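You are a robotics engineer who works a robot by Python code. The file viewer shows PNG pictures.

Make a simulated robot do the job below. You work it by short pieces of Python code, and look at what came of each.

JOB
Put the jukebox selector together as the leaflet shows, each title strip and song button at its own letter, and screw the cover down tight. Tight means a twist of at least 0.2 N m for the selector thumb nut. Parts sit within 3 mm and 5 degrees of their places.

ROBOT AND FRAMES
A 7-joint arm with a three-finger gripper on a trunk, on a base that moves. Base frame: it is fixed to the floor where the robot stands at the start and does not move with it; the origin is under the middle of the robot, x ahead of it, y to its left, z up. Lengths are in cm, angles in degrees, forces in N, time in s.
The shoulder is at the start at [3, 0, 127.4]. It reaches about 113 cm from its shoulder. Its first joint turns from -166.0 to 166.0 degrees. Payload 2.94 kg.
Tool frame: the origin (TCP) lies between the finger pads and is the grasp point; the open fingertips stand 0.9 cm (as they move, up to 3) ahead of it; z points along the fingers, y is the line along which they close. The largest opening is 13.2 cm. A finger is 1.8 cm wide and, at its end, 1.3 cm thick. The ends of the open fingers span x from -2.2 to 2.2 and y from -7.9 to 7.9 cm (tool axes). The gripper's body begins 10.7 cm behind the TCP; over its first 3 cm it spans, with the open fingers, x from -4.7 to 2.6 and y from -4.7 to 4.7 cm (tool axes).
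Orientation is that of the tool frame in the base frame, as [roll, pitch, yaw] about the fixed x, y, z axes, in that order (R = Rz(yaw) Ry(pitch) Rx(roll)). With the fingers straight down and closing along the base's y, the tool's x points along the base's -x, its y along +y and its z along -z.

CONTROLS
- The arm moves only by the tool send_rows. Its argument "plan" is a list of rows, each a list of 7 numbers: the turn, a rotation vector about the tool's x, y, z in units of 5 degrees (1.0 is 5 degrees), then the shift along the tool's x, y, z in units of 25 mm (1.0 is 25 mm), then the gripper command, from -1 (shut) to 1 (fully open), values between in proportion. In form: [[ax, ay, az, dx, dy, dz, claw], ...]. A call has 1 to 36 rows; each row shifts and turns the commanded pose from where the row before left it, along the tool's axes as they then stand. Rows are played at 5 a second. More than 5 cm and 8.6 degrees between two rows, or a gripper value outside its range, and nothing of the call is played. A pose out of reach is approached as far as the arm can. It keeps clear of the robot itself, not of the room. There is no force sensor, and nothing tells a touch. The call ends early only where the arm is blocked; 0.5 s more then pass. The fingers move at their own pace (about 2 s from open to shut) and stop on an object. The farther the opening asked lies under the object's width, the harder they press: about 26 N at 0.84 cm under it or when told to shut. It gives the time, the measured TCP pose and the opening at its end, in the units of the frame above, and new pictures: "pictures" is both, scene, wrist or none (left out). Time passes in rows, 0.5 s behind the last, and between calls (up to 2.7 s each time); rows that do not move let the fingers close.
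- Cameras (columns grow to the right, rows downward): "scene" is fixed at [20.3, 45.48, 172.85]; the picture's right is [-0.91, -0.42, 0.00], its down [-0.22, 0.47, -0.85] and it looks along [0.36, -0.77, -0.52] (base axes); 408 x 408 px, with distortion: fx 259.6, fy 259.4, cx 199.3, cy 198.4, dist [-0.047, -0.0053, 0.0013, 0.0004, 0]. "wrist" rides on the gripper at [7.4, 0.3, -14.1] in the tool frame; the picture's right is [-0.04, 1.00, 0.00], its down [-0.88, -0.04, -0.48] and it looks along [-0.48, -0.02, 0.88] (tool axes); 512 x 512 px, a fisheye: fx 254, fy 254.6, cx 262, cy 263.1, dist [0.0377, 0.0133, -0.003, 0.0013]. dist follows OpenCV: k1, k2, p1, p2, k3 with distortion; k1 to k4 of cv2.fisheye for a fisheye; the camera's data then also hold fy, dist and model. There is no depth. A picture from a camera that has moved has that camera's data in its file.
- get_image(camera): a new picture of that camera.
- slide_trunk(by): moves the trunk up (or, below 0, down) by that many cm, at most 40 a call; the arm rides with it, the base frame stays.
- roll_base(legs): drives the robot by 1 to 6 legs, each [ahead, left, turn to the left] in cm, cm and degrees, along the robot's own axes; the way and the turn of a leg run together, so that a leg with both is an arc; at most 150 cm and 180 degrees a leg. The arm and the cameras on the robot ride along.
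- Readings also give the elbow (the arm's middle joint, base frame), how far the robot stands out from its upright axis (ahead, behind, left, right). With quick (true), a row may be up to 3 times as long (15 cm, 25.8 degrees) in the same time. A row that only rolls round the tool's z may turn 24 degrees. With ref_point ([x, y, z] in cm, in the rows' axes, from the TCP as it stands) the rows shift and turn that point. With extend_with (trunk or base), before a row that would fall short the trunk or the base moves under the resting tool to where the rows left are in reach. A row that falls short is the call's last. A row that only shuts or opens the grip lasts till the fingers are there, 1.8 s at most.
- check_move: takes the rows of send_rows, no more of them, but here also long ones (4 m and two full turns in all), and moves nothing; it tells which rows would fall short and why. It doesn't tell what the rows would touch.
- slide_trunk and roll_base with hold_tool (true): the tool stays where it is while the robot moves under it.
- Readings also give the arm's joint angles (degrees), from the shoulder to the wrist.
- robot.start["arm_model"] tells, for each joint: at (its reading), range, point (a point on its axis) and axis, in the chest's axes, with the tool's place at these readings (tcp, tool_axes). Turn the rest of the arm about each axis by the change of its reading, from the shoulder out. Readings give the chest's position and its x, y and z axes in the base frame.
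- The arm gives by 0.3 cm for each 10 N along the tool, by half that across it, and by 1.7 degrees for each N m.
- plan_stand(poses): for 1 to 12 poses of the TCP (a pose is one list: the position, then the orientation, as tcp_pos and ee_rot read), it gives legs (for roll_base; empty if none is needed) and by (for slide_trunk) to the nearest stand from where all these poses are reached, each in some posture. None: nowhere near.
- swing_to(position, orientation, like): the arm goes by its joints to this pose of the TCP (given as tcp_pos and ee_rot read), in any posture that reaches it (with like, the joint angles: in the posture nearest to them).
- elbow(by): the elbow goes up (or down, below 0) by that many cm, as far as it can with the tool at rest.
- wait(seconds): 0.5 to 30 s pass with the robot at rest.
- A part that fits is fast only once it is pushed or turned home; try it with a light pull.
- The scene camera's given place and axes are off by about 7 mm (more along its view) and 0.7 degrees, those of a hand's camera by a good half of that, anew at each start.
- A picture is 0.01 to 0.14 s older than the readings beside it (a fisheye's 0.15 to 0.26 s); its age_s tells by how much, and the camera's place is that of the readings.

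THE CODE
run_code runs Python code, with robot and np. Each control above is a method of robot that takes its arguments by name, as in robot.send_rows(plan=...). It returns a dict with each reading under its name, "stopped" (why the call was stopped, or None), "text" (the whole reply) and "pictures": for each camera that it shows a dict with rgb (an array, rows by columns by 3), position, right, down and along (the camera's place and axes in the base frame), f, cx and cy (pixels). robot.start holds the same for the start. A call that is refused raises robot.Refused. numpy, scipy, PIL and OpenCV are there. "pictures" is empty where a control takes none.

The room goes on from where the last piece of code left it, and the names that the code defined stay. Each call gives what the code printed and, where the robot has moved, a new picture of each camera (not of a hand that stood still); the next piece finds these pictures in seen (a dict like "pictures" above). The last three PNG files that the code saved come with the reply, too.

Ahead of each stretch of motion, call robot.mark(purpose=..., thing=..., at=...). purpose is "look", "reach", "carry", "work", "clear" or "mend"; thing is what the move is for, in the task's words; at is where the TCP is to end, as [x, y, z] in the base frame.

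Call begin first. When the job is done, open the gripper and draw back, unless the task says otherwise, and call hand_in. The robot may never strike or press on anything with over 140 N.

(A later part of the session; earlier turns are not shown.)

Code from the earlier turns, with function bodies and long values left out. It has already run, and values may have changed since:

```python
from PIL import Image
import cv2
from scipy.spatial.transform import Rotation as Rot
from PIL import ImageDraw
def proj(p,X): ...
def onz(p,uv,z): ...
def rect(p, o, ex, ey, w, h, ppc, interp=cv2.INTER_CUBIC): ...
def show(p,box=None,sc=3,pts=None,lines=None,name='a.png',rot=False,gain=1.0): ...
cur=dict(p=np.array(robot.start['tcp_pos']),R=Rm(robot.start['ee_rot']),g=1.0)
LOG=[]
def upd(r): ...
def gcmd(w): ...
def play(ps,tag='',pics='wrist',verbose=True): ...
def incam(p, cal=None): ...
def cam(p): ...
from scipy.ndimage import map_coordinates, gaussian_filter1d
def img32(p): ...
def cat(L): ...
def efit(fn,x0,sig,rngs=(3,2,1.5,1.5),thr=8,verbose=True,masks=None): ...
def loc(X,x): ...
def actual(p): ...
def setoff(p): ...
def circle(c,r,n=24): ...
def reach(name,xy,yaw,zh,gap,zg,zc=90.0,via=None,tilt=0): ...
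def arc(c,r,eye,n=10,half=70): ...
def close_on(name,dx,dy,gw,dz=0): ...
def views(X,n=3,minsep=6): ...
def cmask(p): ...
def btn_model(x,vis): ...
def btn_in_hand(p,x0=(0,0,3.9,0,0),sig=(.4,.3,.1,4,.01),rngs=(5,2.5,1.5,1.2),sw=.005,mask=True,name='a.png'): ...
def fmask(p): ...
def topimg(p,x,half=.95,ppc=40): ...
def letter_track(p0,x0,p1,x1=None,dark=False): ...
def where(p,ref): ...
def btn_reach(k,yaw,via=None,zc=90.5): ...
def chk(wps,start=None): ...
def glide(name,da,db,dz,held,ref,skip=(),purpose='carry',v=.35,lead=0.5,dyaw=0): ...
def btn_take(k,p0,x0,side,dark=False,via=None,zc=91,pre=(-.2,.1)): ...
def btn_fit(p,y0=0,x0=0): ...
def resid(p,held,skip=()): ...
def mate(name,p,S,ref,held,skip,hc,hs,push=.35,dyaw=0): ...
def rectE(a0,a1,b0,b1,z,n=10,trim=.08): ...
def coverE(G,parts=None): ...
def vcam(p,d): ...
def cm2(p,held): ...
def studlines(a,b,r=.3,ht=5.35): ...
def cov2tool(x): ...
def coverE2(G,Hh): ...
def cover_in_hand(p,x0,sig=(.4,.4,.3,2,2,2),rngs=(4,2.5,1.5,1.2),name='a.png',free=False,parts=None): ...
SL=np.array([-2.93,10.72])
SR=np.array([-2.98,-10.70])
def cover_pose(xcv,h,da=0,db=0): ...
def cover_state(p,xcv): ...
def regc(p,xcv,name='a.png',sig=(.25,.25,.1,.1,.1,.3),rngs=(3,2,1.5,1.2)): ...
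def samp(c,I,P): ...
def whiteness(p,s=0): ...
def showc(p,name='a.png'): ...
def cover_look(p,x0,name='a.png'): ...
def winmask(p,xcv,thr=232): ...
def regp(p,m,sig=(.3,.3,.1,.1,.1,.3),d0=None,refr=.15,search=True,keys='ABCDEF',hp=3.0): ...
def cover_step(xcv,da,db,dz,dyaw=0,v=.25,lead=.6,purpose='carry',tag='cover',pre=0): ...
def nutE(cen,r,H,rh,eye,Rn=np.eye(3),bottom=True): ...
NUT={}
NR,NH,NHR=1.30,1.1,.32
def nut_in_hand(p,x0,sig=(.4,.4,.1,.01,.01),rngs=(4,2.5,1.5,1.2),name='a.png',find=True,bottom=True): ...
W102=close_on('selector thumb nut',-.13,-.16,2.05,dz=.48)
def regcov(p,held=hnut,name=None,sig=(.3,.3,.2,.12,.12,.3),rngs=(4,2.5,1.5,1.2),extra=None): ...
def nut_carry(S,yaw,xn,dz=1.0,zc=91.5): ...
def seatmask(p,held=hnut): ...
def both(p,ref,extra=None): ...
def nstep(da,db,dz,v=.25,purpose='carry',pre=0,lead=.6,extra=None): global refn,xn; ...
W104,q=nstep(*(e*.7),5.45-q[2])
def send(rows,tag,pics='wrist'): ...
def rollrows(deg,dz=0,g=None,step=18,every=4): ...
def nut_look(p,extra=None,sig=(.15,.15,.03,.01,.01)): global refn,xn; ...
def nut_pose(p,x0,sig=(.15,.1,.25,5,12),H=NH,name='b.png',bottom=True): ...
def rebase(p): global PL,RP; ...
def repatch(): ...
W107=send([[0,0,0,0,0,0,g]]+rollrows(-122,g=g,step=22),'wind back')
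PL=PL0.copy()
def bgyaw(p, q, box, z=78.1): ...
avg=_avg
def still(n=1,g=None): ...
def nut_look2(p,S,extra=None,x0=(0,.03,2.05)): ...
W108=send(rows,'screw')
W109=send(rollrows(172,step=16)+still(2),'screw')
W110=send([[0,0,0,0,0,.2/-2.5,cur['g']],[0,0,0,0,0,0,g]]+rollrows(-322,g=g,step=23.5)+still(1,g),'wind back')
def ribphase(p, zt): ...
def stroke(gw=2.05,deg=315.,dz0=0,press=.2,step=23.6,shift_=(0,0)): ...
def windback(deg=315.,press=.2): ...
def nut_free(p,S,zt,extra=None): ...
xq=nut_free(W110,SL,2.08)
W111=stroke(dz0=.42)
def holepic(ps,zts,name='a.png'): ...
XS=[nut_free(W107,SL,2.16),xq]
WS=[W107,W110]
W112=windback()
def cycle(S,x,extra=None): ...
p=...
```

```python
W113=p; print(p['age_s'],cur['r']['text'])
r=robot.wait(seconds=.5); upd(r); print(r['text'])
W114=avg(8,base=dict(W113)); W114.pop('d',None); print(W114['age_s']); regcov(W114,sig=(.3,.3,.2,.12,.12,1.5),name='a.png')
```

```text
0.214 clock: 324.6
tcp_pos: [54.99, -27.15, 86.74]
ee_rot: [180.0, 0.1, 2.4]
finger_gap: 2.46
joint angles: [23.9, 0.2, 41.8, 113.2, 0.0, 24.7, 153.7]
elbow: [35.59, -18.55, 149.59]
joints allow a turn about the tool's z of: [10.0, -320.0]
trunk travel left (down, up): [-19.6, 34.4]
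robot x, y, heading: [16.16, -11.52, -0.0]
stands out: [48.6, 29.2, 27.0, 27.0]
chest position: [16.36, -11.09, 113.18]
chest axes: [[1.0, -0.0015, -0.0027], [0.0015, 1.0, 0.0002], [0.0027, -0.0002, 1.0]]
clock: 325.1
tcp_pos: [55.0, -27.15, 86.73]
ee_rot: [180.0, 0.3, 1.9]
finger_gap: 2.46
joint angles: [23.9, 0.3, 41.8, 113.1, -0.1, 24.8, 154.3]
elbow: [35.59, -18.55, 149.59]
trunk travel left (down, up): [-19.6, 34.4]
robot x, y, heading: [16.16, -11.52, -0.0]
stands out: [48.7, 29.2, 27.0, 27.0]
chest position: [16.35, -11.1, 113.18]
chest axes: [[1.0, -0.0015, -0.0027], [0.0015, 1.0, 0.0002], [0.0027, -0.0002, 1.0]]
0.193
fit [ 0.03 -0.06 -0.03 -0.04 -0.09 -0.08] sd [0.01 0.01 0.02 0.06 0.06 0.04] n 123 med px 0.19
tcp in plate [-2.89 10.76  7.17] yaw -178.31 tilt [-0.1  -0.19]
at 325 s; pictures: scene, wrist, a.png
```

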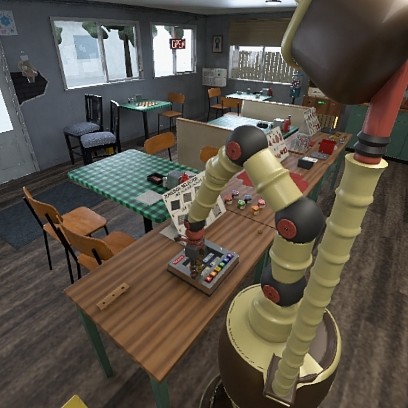

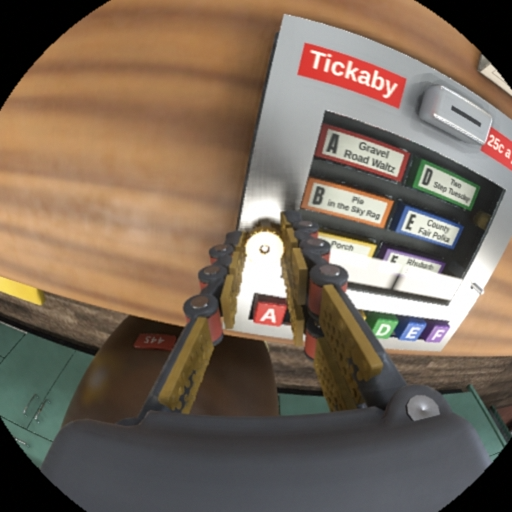

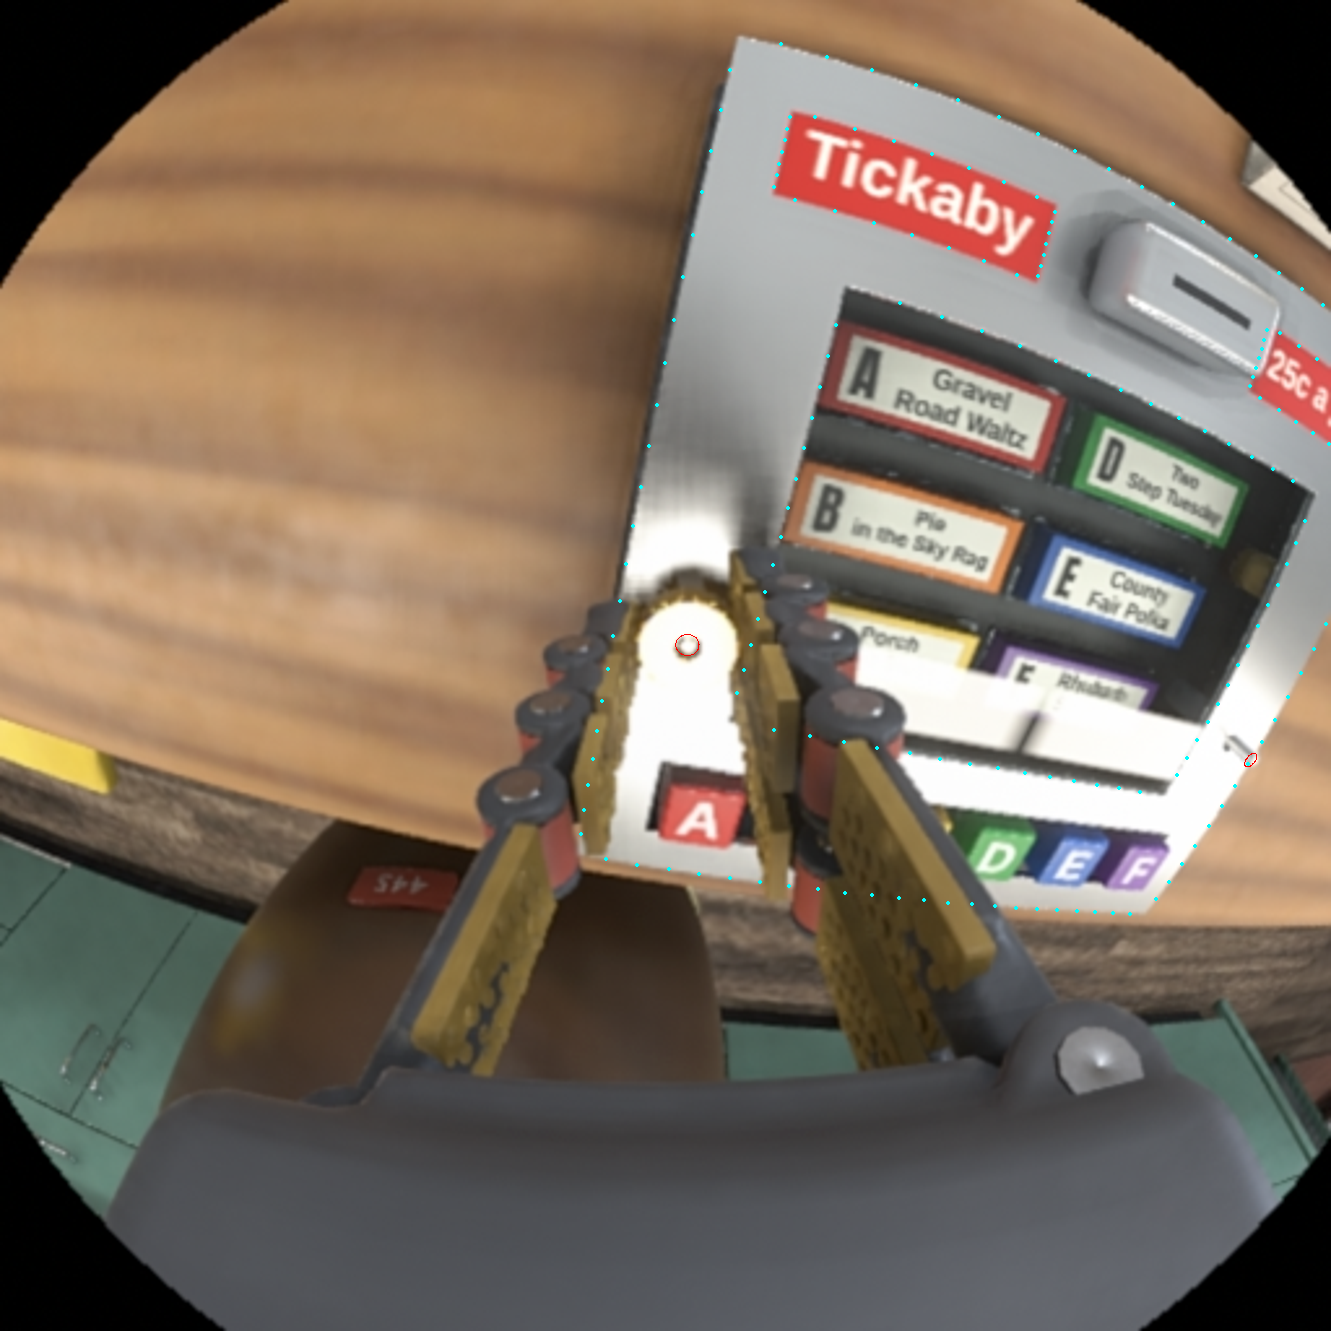

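```python
def ribpic(ps,zt,name='a.png'):
    o=Image.new('RGB',(1500,330*len(ps))); out=[]
    for j,p in enumerate(ps):
        T=incam(p); I=img32(p); uv=proj(T,[[0,0,zt]])[0]
        x=efit(lambda x:[(T,)+cat([circle([x[0],x[1],zt],.3,20),arc([x[0],x[1],zt],1.33,np.array([9.,0,0]),20,60)])],[0,.03],[.1,.1],rngs=(2,1.5,1.0),thr=3,verbose=False)
        a,r=np.meshgrid(np.radians(np.arange(-75,75,.125)),np.arange(1.8,1.0,-.0027)); P=np.c_[(x[0]+r*np.cos(a)).ravel(),(x[1]+r*np.sin(a)).ravel(),np.full(a.size,zt)]
        u=proj(T,P).reshape(a.shape+(2,)).astype(np.float32); im=cv2.remap(I.astype(np.float32),u[...,0],u[...,1],cv2.INTER_CUBIC)
        o.paste(Image.fromarray(np.clip(im,0,255).astype(np.uint8)),(0,330*j)); o.paste(show(p,(244,222,286,270),6.8,name=None),(1210,330*j))
        d=ImageDraw.Draw(o)
        for k in range(-72,73,18): d.line([((k+75)*8,330*j),((k+75)*8,330*j+14)],fill='cyan')
        v=im[135:200,:,:].sum(2).mean(0); v=(v-gaussian_filter1d(v,70))[168:-168]; z=(v*np.exp(20j*a[0,168:-168])).mean(); out.append((round(float(np.degrees(np.angle(z))/20%18),1),round(float(abs(z)),1)))
    o.save(name); print('ribs',out); return out
def firm(deg=45,gw=1.5,press=.2):
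    robot.mark(purpose='work',thing='selector thumb nut',at=cur['mp'].tolist()); go_,g=gcmd(3.3),gcmd(gw)
    rows=[[0,0,0,0,0,0,go_],[0,0,-8.4/5,0,0,-press/2.5,go_]]+rollrows(-(deg-8.4),g=go_,step=23)+[[0,0,0,0,0,0,g],[0,0,0,0,0,press/2.5,g]]+rollrows(deg,g=g,step=7.5)
    p=send(rows,'tighten'); p['rot']=np.degrees(Rot.from_matrix(cur['mR']@cur['R'].T).as_rotvec())[2]
    r=robot.wait(seconds=.5); upd(r); print('after rest: lag',np.degrees(Rot.from_matrix(cur['mR']@cur['R'].T).as_rotvec())[2].round(2),'gap',r['finger_gap']); avg(8,base=p); regcov(p,sig=(.3,.3,.2,.12,.12,1.5)); return p
W115=firm()
ribpic([W111,LOG[-4],W114,W115],1.75)
```

```text
tighten rows 12 t 329.5 tcp [ 54.97 -27.15  86.91] err [-0.26  0.3   0.71] rot err [0.08 0.4  0.3 ] gap 2.46 J7 153.7
after rest: lag 0.2 gap 2.46
fit [ 0.23 -0.08 -0.14 -0.08 -0.08 -0.04] sd [0.01 0.01 0.02 0.06 0.06 0.04] n 122 med px 0.19
tcp in plate [-2.89 10.75  7.32] yaw -177.97 tilt [-0.24 -0.38]
ribs [(17.5, 22.3), (6.6, 19.8), (10.2, 12.0), (2.7, 15.7)]
at 330 s; pictures: scene, wrist, a.png
```

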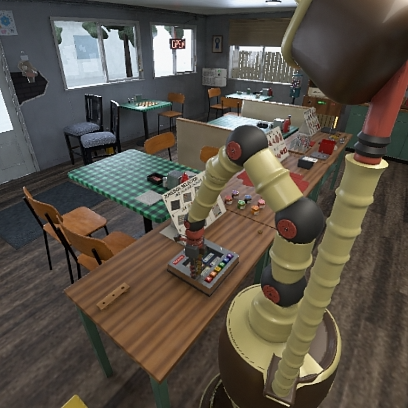

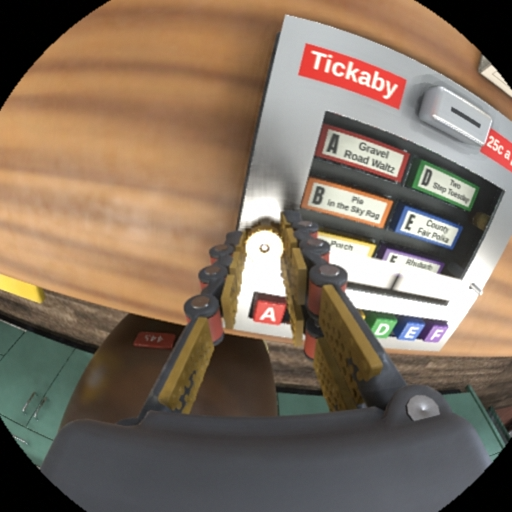

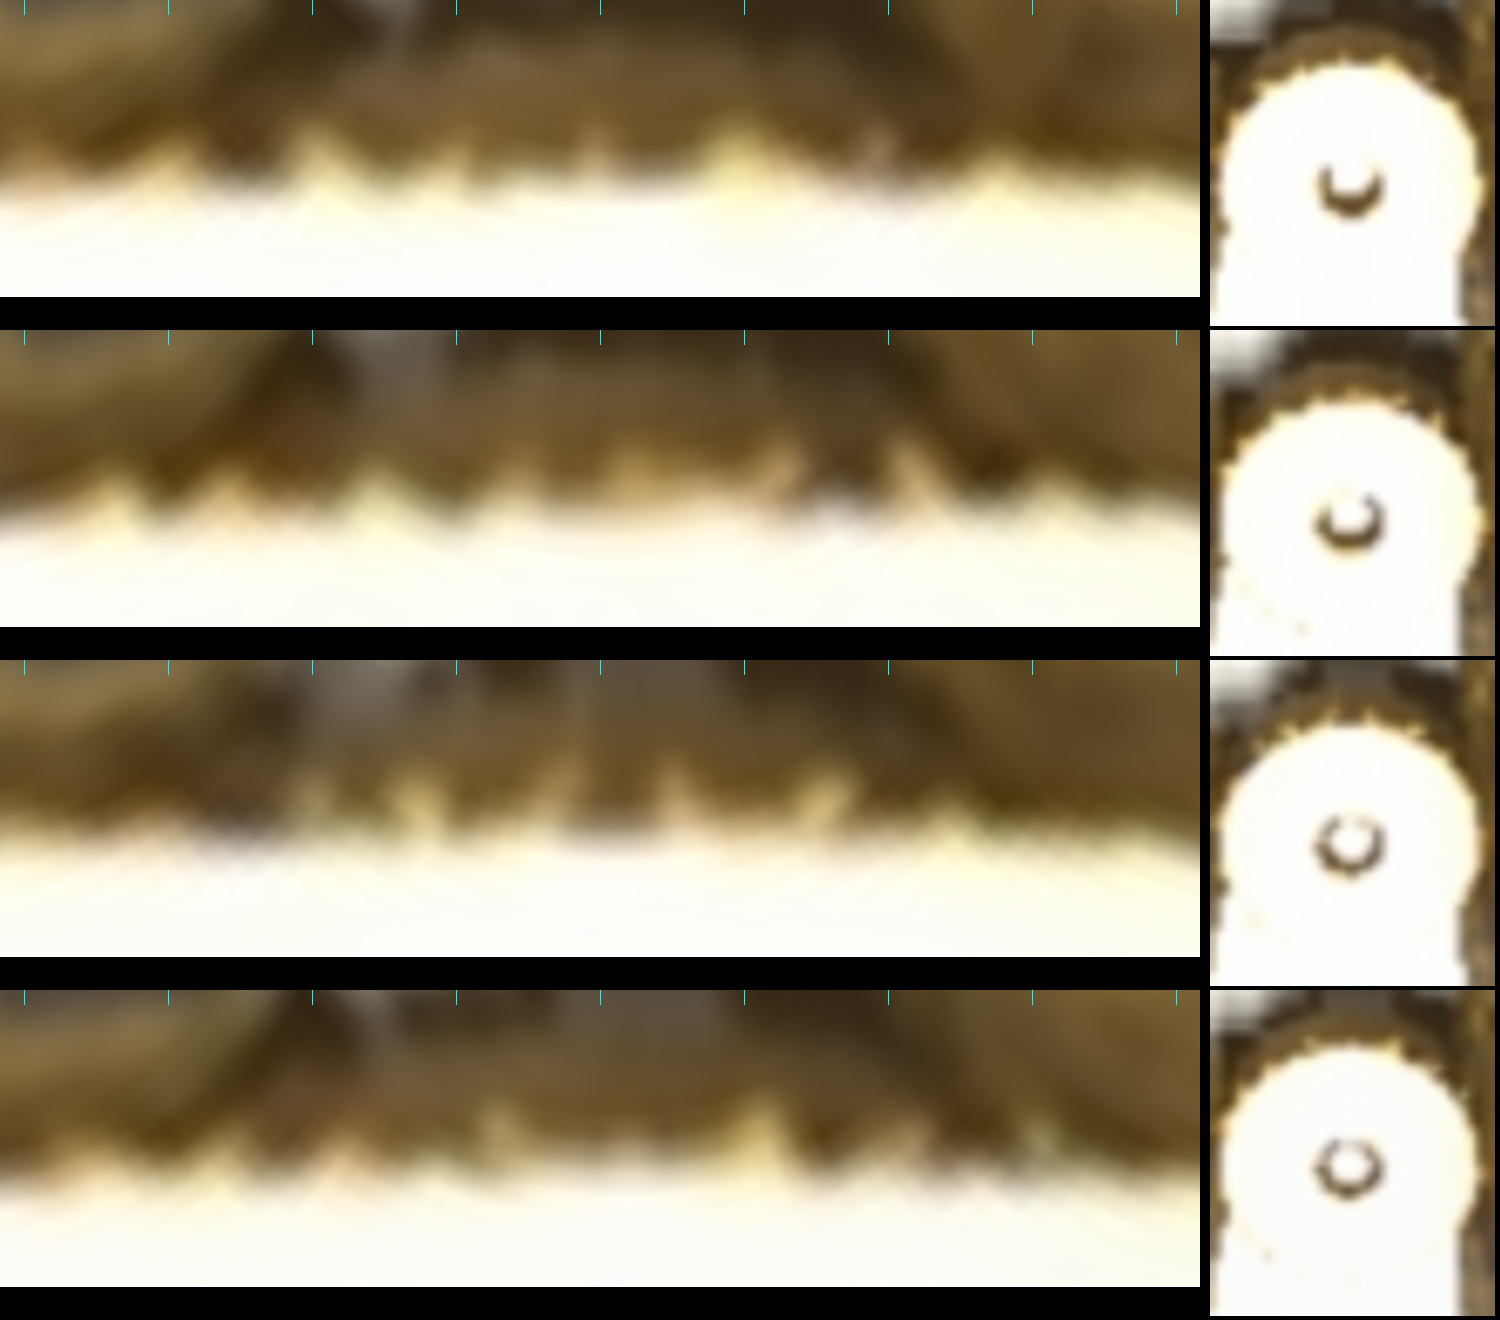

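```python
def lagz(): return np.degrees(Rot.from_matrix(cur['mR']@cur['R'].T).as_rotvec())[2]
def firm_run(n=4,deg=78.75,gw=1.5,press=.2,close=True,extra=None,zt=1.8):
    out=[]
    for i in range(n):
        robot.mark(purpose='work',thing='selector thumb nut',at=cur['mp'].tolist()); g=gcmd(gw)
        rows=([[0,0,0,0,0,0,g],[0,0,0,0,0,press/2.5,g]] if close and i==0 else [])+rollrows(deg,g=g,step=16)+still(1,g)
        p=send(rows,'tighten'); p['rot']=lagz(); avg(6,base=p); regcov(p,sig=(.3,.3,.2,.12,.12,1.5),extra=extra); out.append(p)
        print('>> lag %.2f'%p['rot'],'seen %.2f'%p['d'][5])
        if p['rot']>.42 or abs(p['d'][5])>2: break
    return out
w=windback(); XS.append(nut_free(w,SL,1.9)); WS.append(w); holepic(WS[-4:],XS[-4:],'b.png')
FR=firm_run()
```

```text
wind back rows 16 t 333.9 tcp [ 55.18 -27.28  86.82] err [-0.05  0.17  0.42] rot err [-0.15  0.28  0.1 ] gap 3.52 J7 -160.5
fit [ 0.28  0.67 -0.04 -0.01  0.01 -2.79] sd [0.02 0.02 0.02 0.1  0.08 0.08] n 71 med px 0.32
tcp in plate [-2.79 11.72  7.39] yaw 134.2 tilt [ 0.2  -0.12]
fit [-0.06  0.07  1.8  -1.22  0.53] sd [0.03 0.01 0.07 0.82 0.64] n 62 med px 0.37
>> nut top by size 5.59, by parallax 6.68 ribs (3.8, 0.007) base turned 2.79
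tighten rows 8 t 336.4 tcp [ 55.04 -27.43  86.72] err [-0.19  0.02  0.52] rot err [ 0.04  0.45 -0.05] gap 2.46 J7 -81.7
fit [-0.61  0.11  0.66 -0.17  0.13  2.52] sd [0.02 0.02 0.03 0.1  0.1  0.08] n 97 med px 0.53
tcp in plate [-3.59 10.61  8.02] yaw 60.6 tilt [0.17 0.39]
>> lag -0.05 seen 2.52
at 336 s; pictures: scene, wrist, b.png
```

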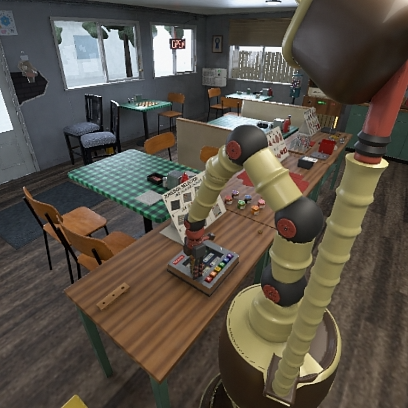

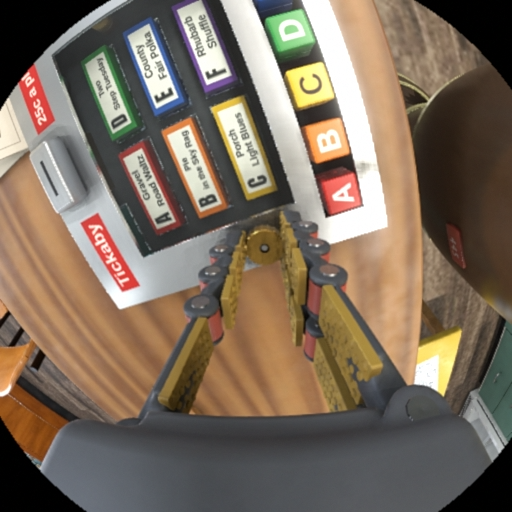

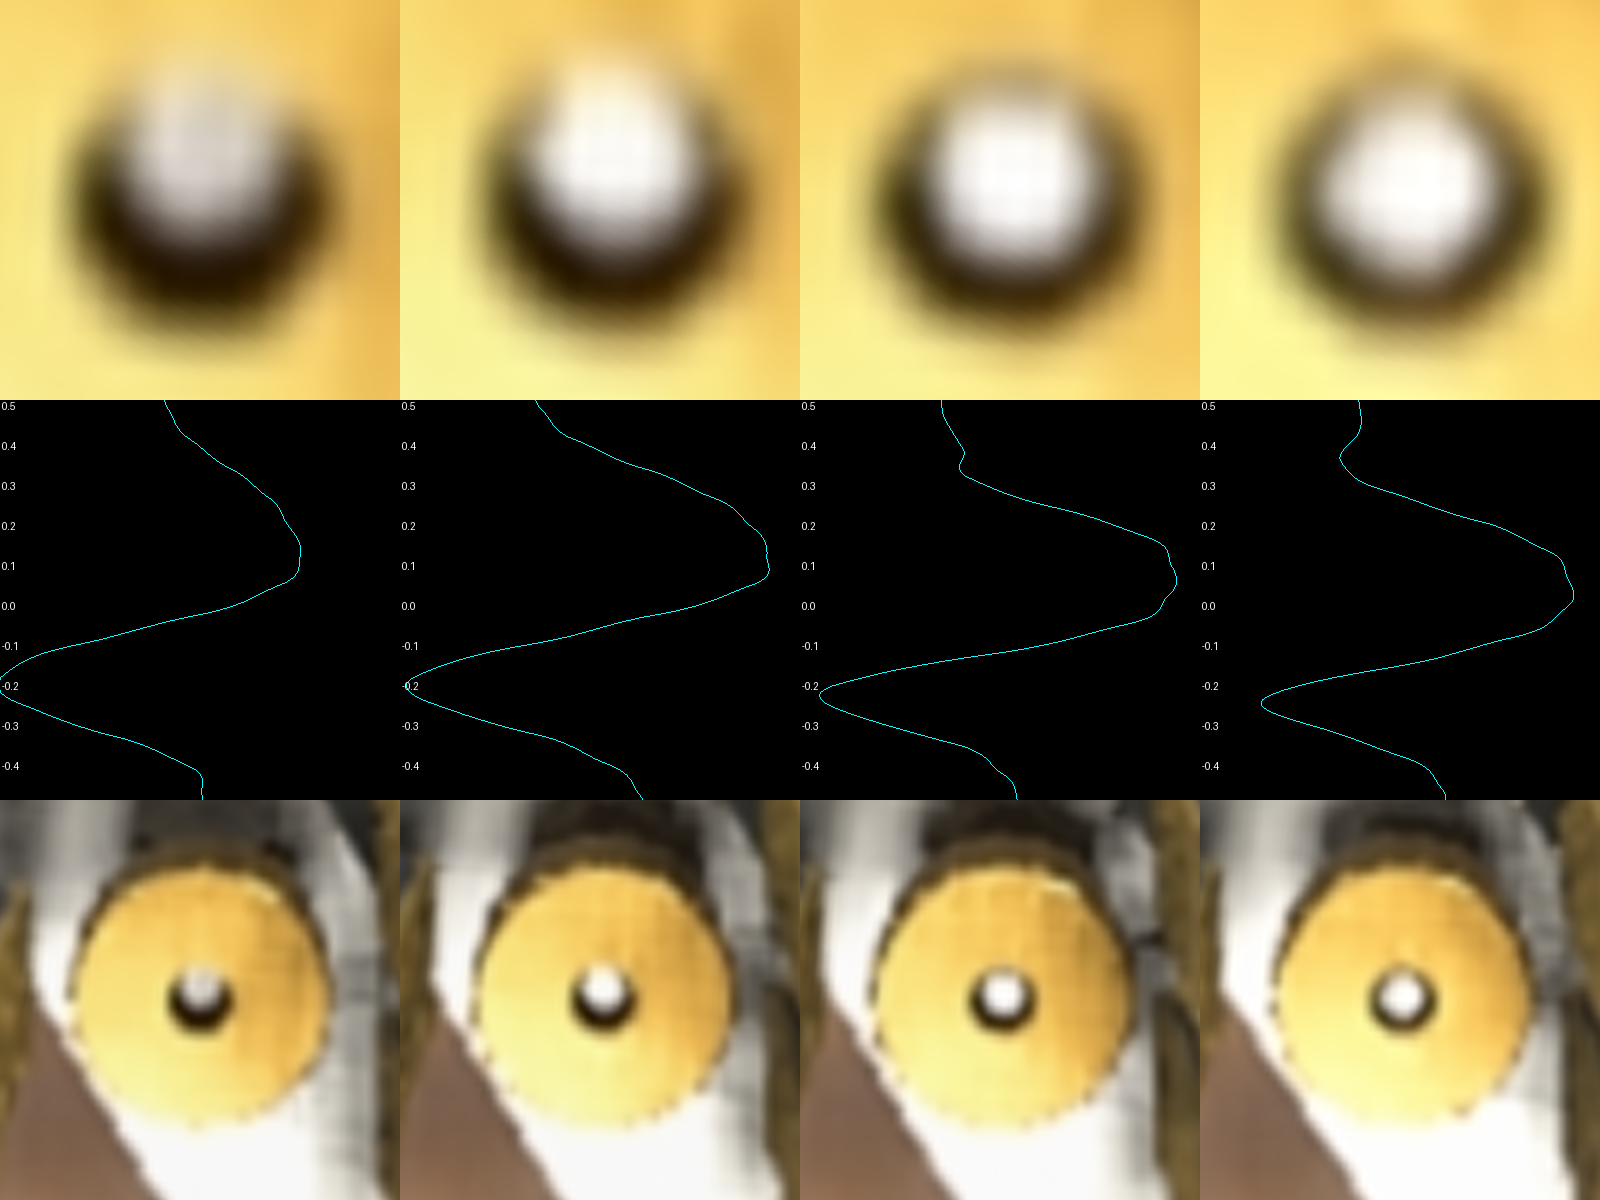

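```python
def settle(p,extra=None,thr=1.2):
    regcov(p,sig=(.3,.3,.2,.12,.12,1.5),extra=extra)
    if abs(p['d'][5])>thr or len(efit.last[0][2])<85:
        r=robot.wait(seconds=.5); upd(r); p.pop('d'); avg(6,base=p); regcov(p,sig=(.3,.3,.2,.12,.12,1.5),extra=extra); p['rot2']=lagz(); print('  after rest: lag %.2f'%p['rot2'])
def firm_run(n=4,deg=78.75,gw=1.5,press=.2,close=True,extra=None):
    out=[]
    for i in range(n):
        robot.mark(purpose='work',thing='selector thumb nut',at=cur['mp'].tolist()); g=gcmd(gw)
        rr=rollrows(deg-4,g=g,step=19)+[[0,0,4/5,0,0,0,g]]
        rows=([[0,0,0,0,0,0,g],[0,0,0,0,0,press/2.5,g]] if close and i==0 else [])+rr
        p=send(rows,'tighten'); p['rot']=lagz(); avg(6,base=p); settle(p,extra); out.append(p)
        print('>> lag %.2f'%p['rot'],'seen %.2f'%p['d'][5])
        if p['rot']>.42 or abs(p['d'][5])>1.2: break
    return out
FR+=firm_run(3,close=False)
ribpic([W114,W115,FR[-1]],1.85)
```

```text
tighten rows 5 t 337.7 tcp [ 55.08 -27.37  86.72] err [-0.15  0.08  0.52] rot err [-0.09  0.03  0.6 ] gap 2.46 J7 -3.5
fit [ 0.18 -0.04 -0.1   0.06  0.35  1.94] sd [0.01 0.01 0.02 0.05 0.05 0.03] n 138 med px 0.14
tcp in plate [-2.82 10.7   7.22] yaw -18.17 tilt [-0.35  0.41]
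fit [ 0.26  0.03 -0.06  0.2   0.14  0.03] sd [0.01 0.01 0.02 0.05 0.05 0.04] n 128 med px 0.15
tcp in plate [-2.83 10.69  7.21] yaw -20.47 tilt [-0.27  0.21]
  after rest: lag 0.00
>> lag 0.60 seen 0.03
ribs [(10.3, 12.6), (2.6, 17.5), (15.8, 9.2)]
at 338 s; pictures: scene, wrist, a.png
```

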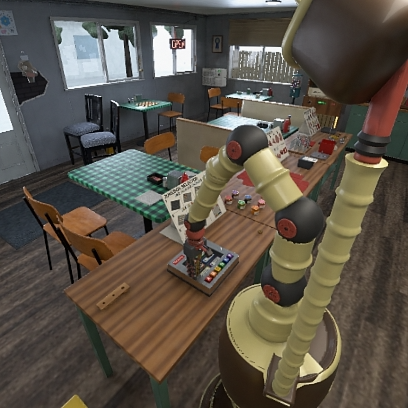

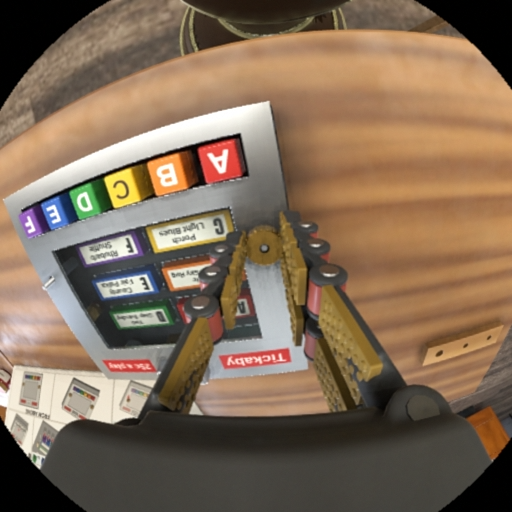

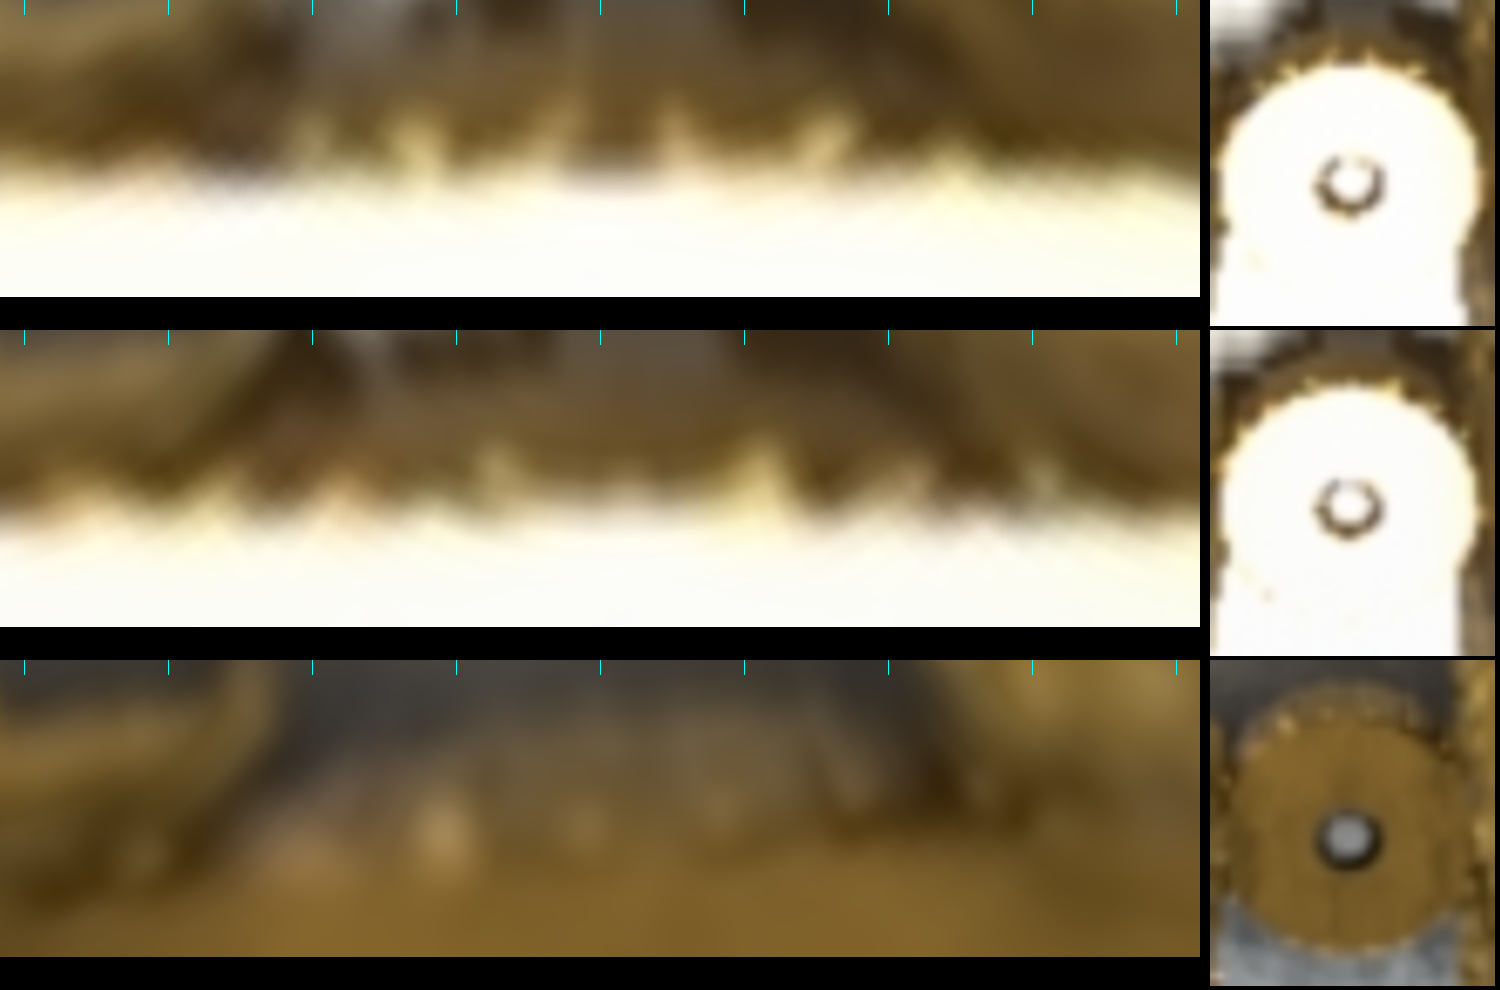

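```python
def firm_run(n=4,deg=78.75,gw=1.5,press=.2,close=True,extra=None):
    out=[]
    for i in range(n):
        robot.mark(purpose='work',thing='selector thumb nut',at=cur['mp'].tolist()); g=gcmd(gw)
        rows=([[0,0,0,0,0,0,g],[0,0,0,0,0,press/2.5,g]] if close and i==0 else [])+rollrows(deg,g=g,step=20)+still(2,g)
        p=send(rows,'tighten'); p['rot']=lagz(); avg(6,base=p); settle(p,extra); out.append(p); lag=p.get('rot2',p['rot'])
        print('>> lag %.2f'%lag,'seen %.2f'%p['d'][5])
        if lag>.42 or abs(p['d'][5])>1.2: break
    return out
FR+=firm_run(2,close=False)
ribpic(FR[-4:],1.85)
```

```text
tighten rows 6 t 339.4 tcp [ 55.14 -27.14  86.63] err [-0.09  0.31  0.43] rot err [-0.15  0.33  0.15] gap 2.41 J7 75.6
fit [ 0.15 -0.11  0.04 -0.14  0.04  0.9 ] sd [0.02 0.01 0.02 0.07 0.1  0.06] n 80 med px 0.17
tcp in plate [-2.81 10.78  7.15] yaw -98.41 tilt [-0.43 -0.43]
fit [ 0.26 -0.13 -0.04 -0.09 -0.1   0.  ] sd [0.02 0.01 0.02 0.07 0.1  0.06] n 81 med px 0.17
tcp in plate [-2.83 10.77  7.15] yaw -99.46 tilt [-0.27 -0.29]
  after rest: lag -0.15
>> lag -0.15 seen 0.00
tighten rows 6 t 341.3 tcp [ 55.15 -27.18  86.58] err [-0.08  0.27  0.38] rot err [ 0.1  0.1 -0. ] gap 2.44 J7 153.9
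fit [ 0.07 -0.16  0.01  0.02 -0.09  0.1 ] sd [0.01 0.01 0.02 0.06 0.07 0.04] n 121 med px 0.2
tcp in plate [-2.9  10.76  7.15] yaw -178.06 tilt [-0.19 -0.09]
>> lag -0.00 seen 0.10
ribs [(13.4, 6.6), (15.8, 9.2), (8.3, 7.7), (5.8, 20.4)]
at 341 s; pictures: scene, wrist, a.png
```

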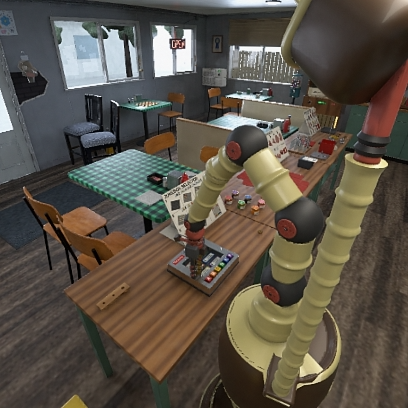

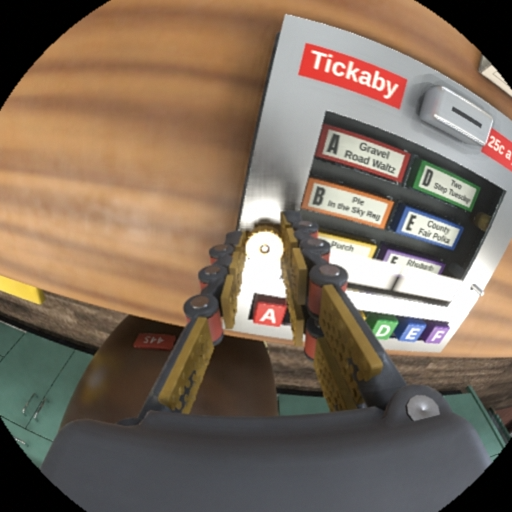

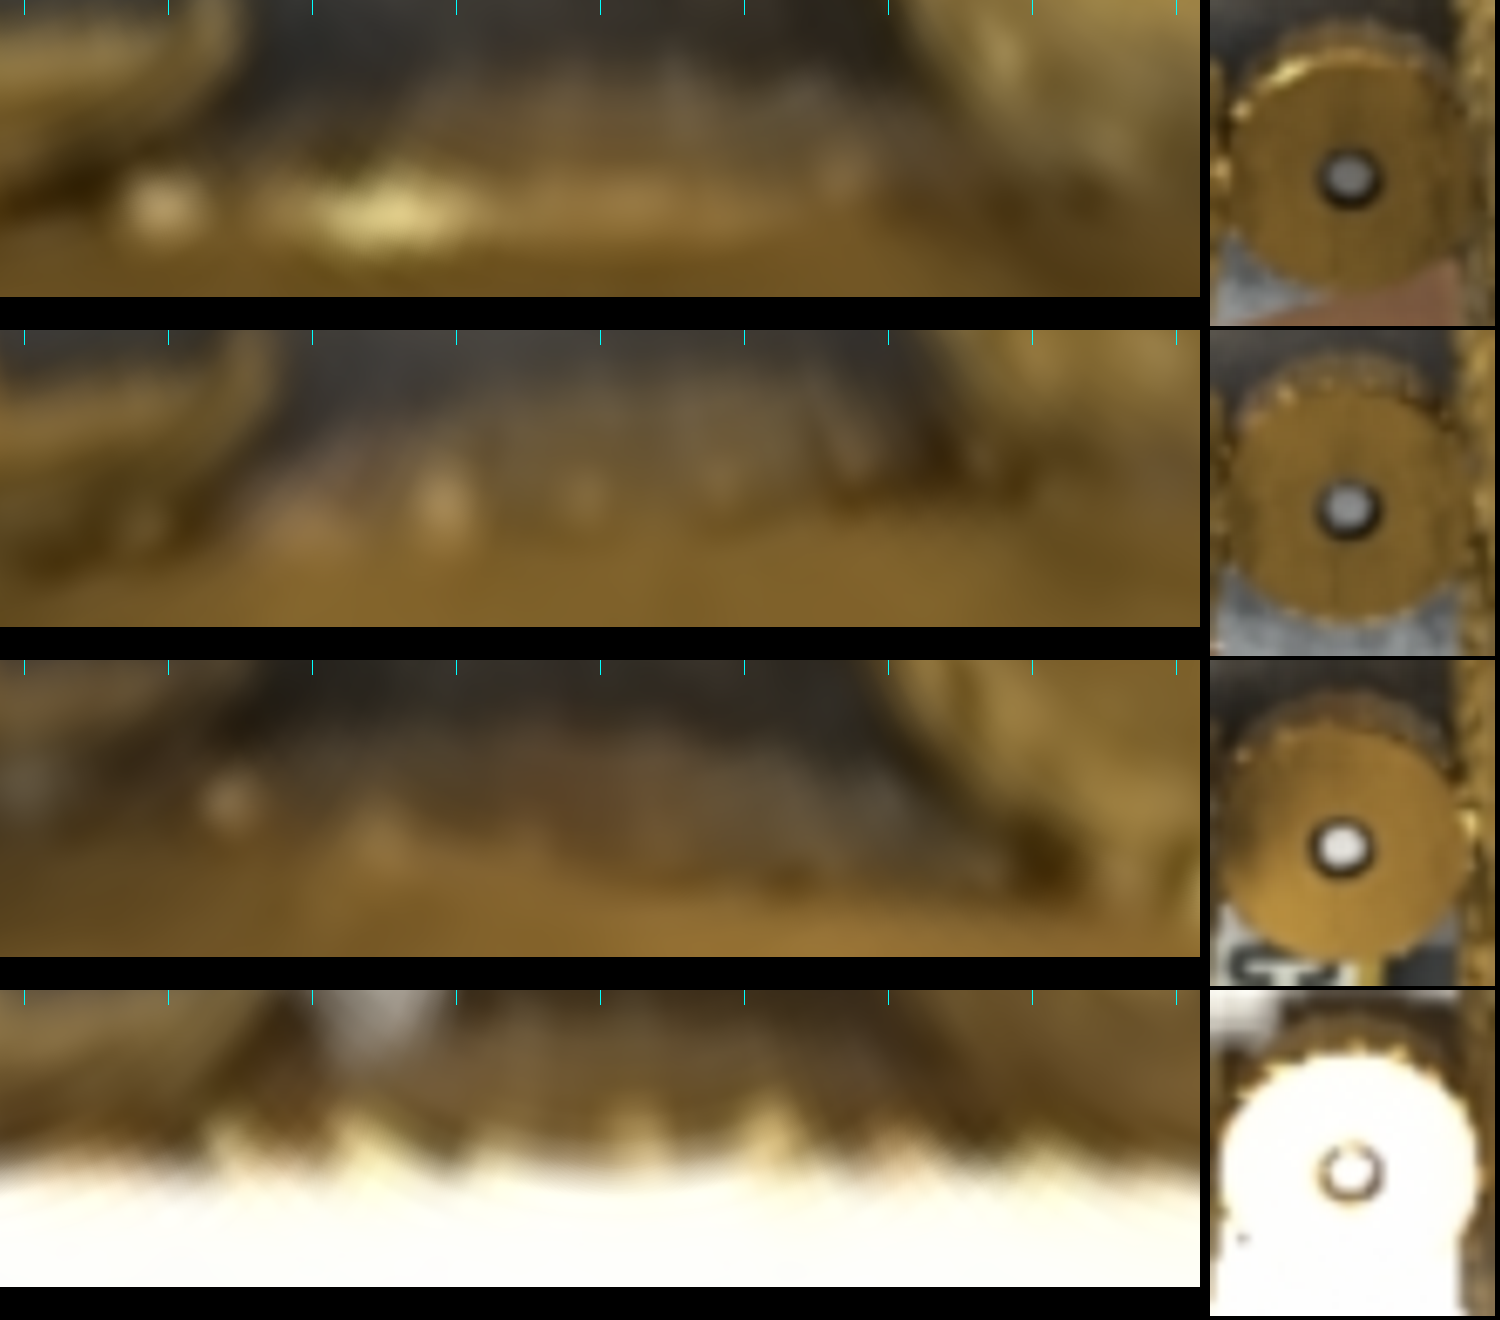

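```python
W116=FR[-1]
W117=firm()
ribpic([W114,W115,W116,W117],1.8)
```

```text
tighten rows 12 t 345.6 tcp [ 55.   -27.3   86.68] err [-0.23  0.15  0.48] rot err [0.2  0.01 0.2 ] gap 2.44 J7 153.6
after rest: lag 0.1 gap 2.44
fit [ 0.07 -0.15  0.01 -0.04 -0.11 -0.06] sd [0.01 0.01 0.02 0.06 0.06 0.04] n 123 med px 0.2
tcp in plate [-2.87 10.77  7.13] yaw -178.05 tilt [-0.12  0.  ]
ribs [(10.3, 12.3), (2.7, 16.0), (5.8, 19.8), (6.6, 5.9)]
at 346 s; pictures: scene, wrist, a.png
```

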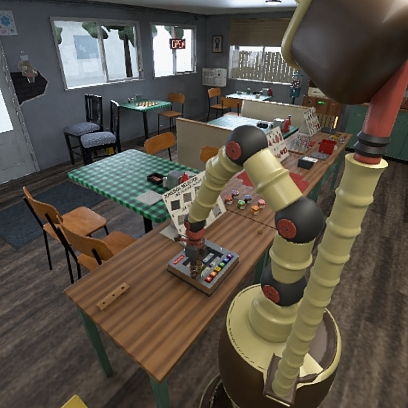

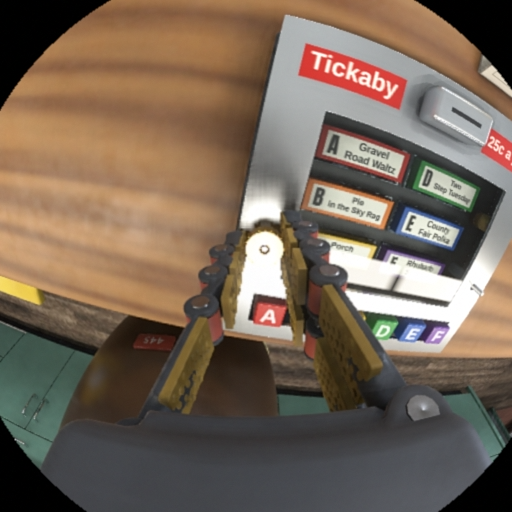

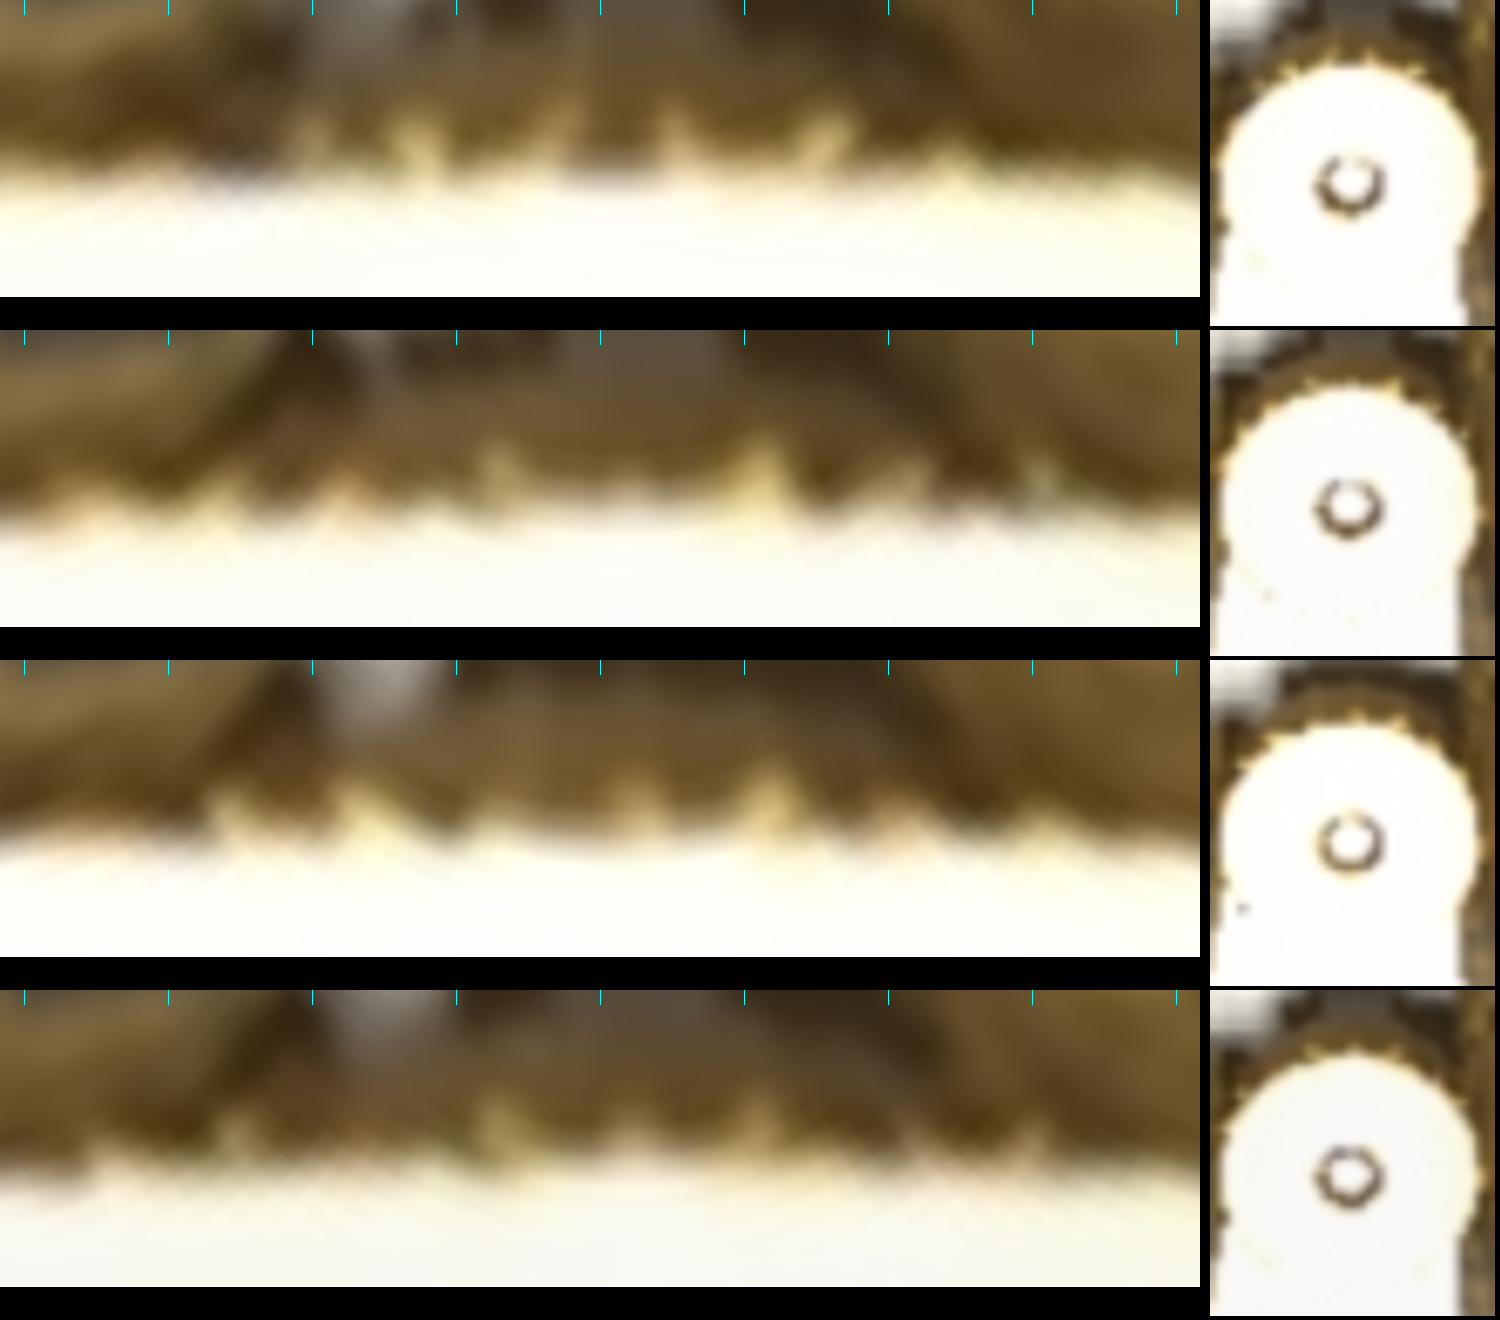

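```python
robot.mark(purpose='clear',thing='selector thumb nut',at=(cur['mp']+[0,0,5]).tolist())
play([(cur['p'],cur['R'],gcmd(3.6))],'release nut',pics=None)
W118=reach('selector thumb nut',NUT[2][:2],-10,81.55,4.2,81.25,zc=91.0)
z=(actual(W118)[0][2]+W118['tcp'][2])/2-79.25; print('z by pose',z)
xn=nut_in_hand(W118,[0,0,z,0,0])
```

```text
release nut rows 1 t 346.9 tcp [ 55.13 -27.19  86.56] err [-0.1   0.26  0.36] rot err [0.2  0.11 0.1 ] gap 3.64 J [23.9, 0.5, 41.6, 113.2, 0.2, 24.6, 153.7]
over selector thumb nut rows 27 t 352.7 tcp [ 36.6  -75.94  81.68] err [-0.24  0.35  0.43] rot err [-0.16  0.23  0.  ] gap 4.16 J [74.6, 37.0, 28.7, 71.8, -0.4, 42.1, -64.4]
z by pose 2.443080654092057
fit [-0.27 -0.09  2.46  0.   -0.    1.31  0.33] sd [0.04 0.01 0.09 0.01 0.01 0.01 0.01] n 62 med px 0.23
at 353 s; pictures: scene, wrist, a.png
```

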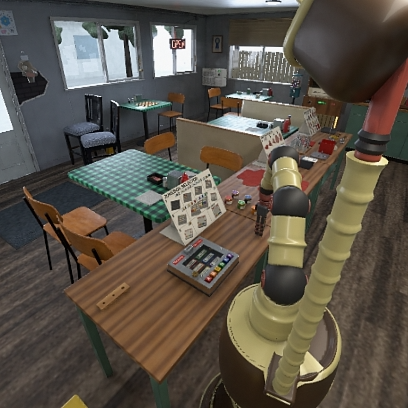

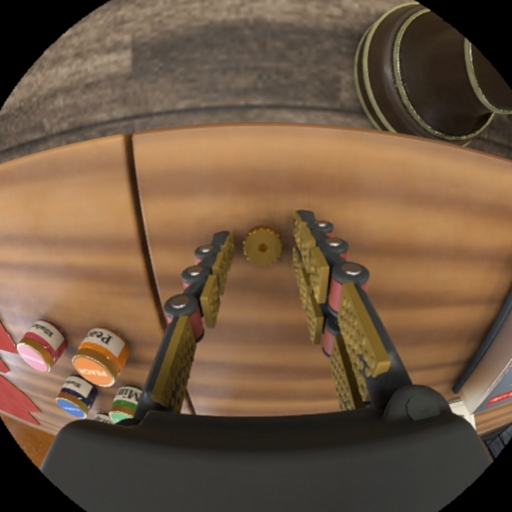

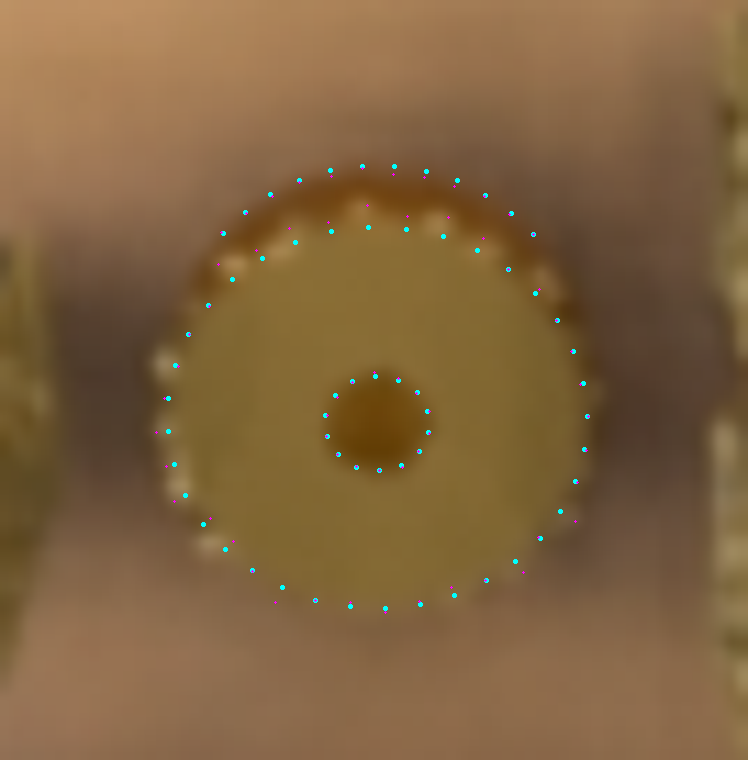

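```python
robot.mark(purpose='reach',thing='selector thumb nut',at=(cur['mp']-[0,0,.4]).tolist())
W119=close_on('selector thumb nut',-.23,-.09,1.98,dz=.42)
xn=nut_in_hand(W119,[0,0,2.03,0,0],sig=(.3,.2,.05,.01,.01),name='c.png'); print(actual(W119)[0])
if abs(cur['gap']-2.44)<.08 and np.abs(xn[:2]).max()<.12:
    W120=nut_carry(SR,110,xn,dz=.85)
    xn=nut_in_hand(W120,xn,sig=(.2,.2,.03,.01,.01),name='b.png'); refn=np.r_[xn[:2],xn[2]+NH]
    q=both(W120,refn,extra=[SL]); print(q,SR); d=W120['d'].copy(); regcov(W120,name='a.png',extra=[SL]); W120['d']=d; setoff(W120)
    print(cur['r']["joints allow a turn about the tool's z of"])
```

```text
grip selector thumb nut rows 4 t 354.8 tcp [ 36.84 -76.05  81.3 ] err [-0.21  0.37  0.47] rot err [-0.05  0.31  0.  ] gap 2.48 J [74.5, 37.8, 28.6, 71.2, -0.4, 42.2, -64.3]
fit [-0.04  0.03  2.04  0.   -0.    1.29  0.32] sd [0.02 0.01 0.05 0.01 0.01 0.01 0.01] n 49 med px 0.19
[ 36.84 -76.06  81.29]
over stud rows 21 t 359.5 tcp [ 50.49 -48.18  88.46] err [-0.17  0.29  0.16] rot err [ 0.03 -0.09 -0.3 ] gap 2.48 J [49.8, 8.6, 37.3, 101.3, 0.3, 32.6, -159.8]
fit [-0.05  0.03  2.04  0.   -0.    1.3   0.32] sd [0.01 0.01 0.03 0.01 0.01 0.01 0.01] n 49 med px 0.13
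fit [-0.01 -0.01 -0.03  0.09  0.24 -0.24] sd [0.02 0.01 0.02 0.06 0.07 0.04] n 140 med px 0.17
tcp in plate [ -3.13 -10.62   8.9 ] yaw 109.42 tilt [-0.04 -0.3 ]
photo fit [-0.07 -0.05  0.03 -0.01  0.01 -0.08] sd [0.02 0.02 0.04 0.08 0.09 0.04] ['A', 'B', 'D', 'E'] rms 0.3
  by cover [ -3.19 -10.57   5.76] by labels [ -3.23 -10.63   5.82]
[ -3.21 -10.6    5.79] [ -2.98 -10.7 ]
fit [-0.01 -0.01 -0.03  0.09  0.24 -0.24] sd [0.02 0.01 0.02 0.06 0.07 0.04] n 140 med px 0.17
tcp in plate [ -3.13 -10.62   8.9 ] yaw 109.42 tilt [-0.04 -0.3 ]
[330.0, -10.0]
at 360 s; pictures: scene, wrist, c.png, b.png, a.png
```

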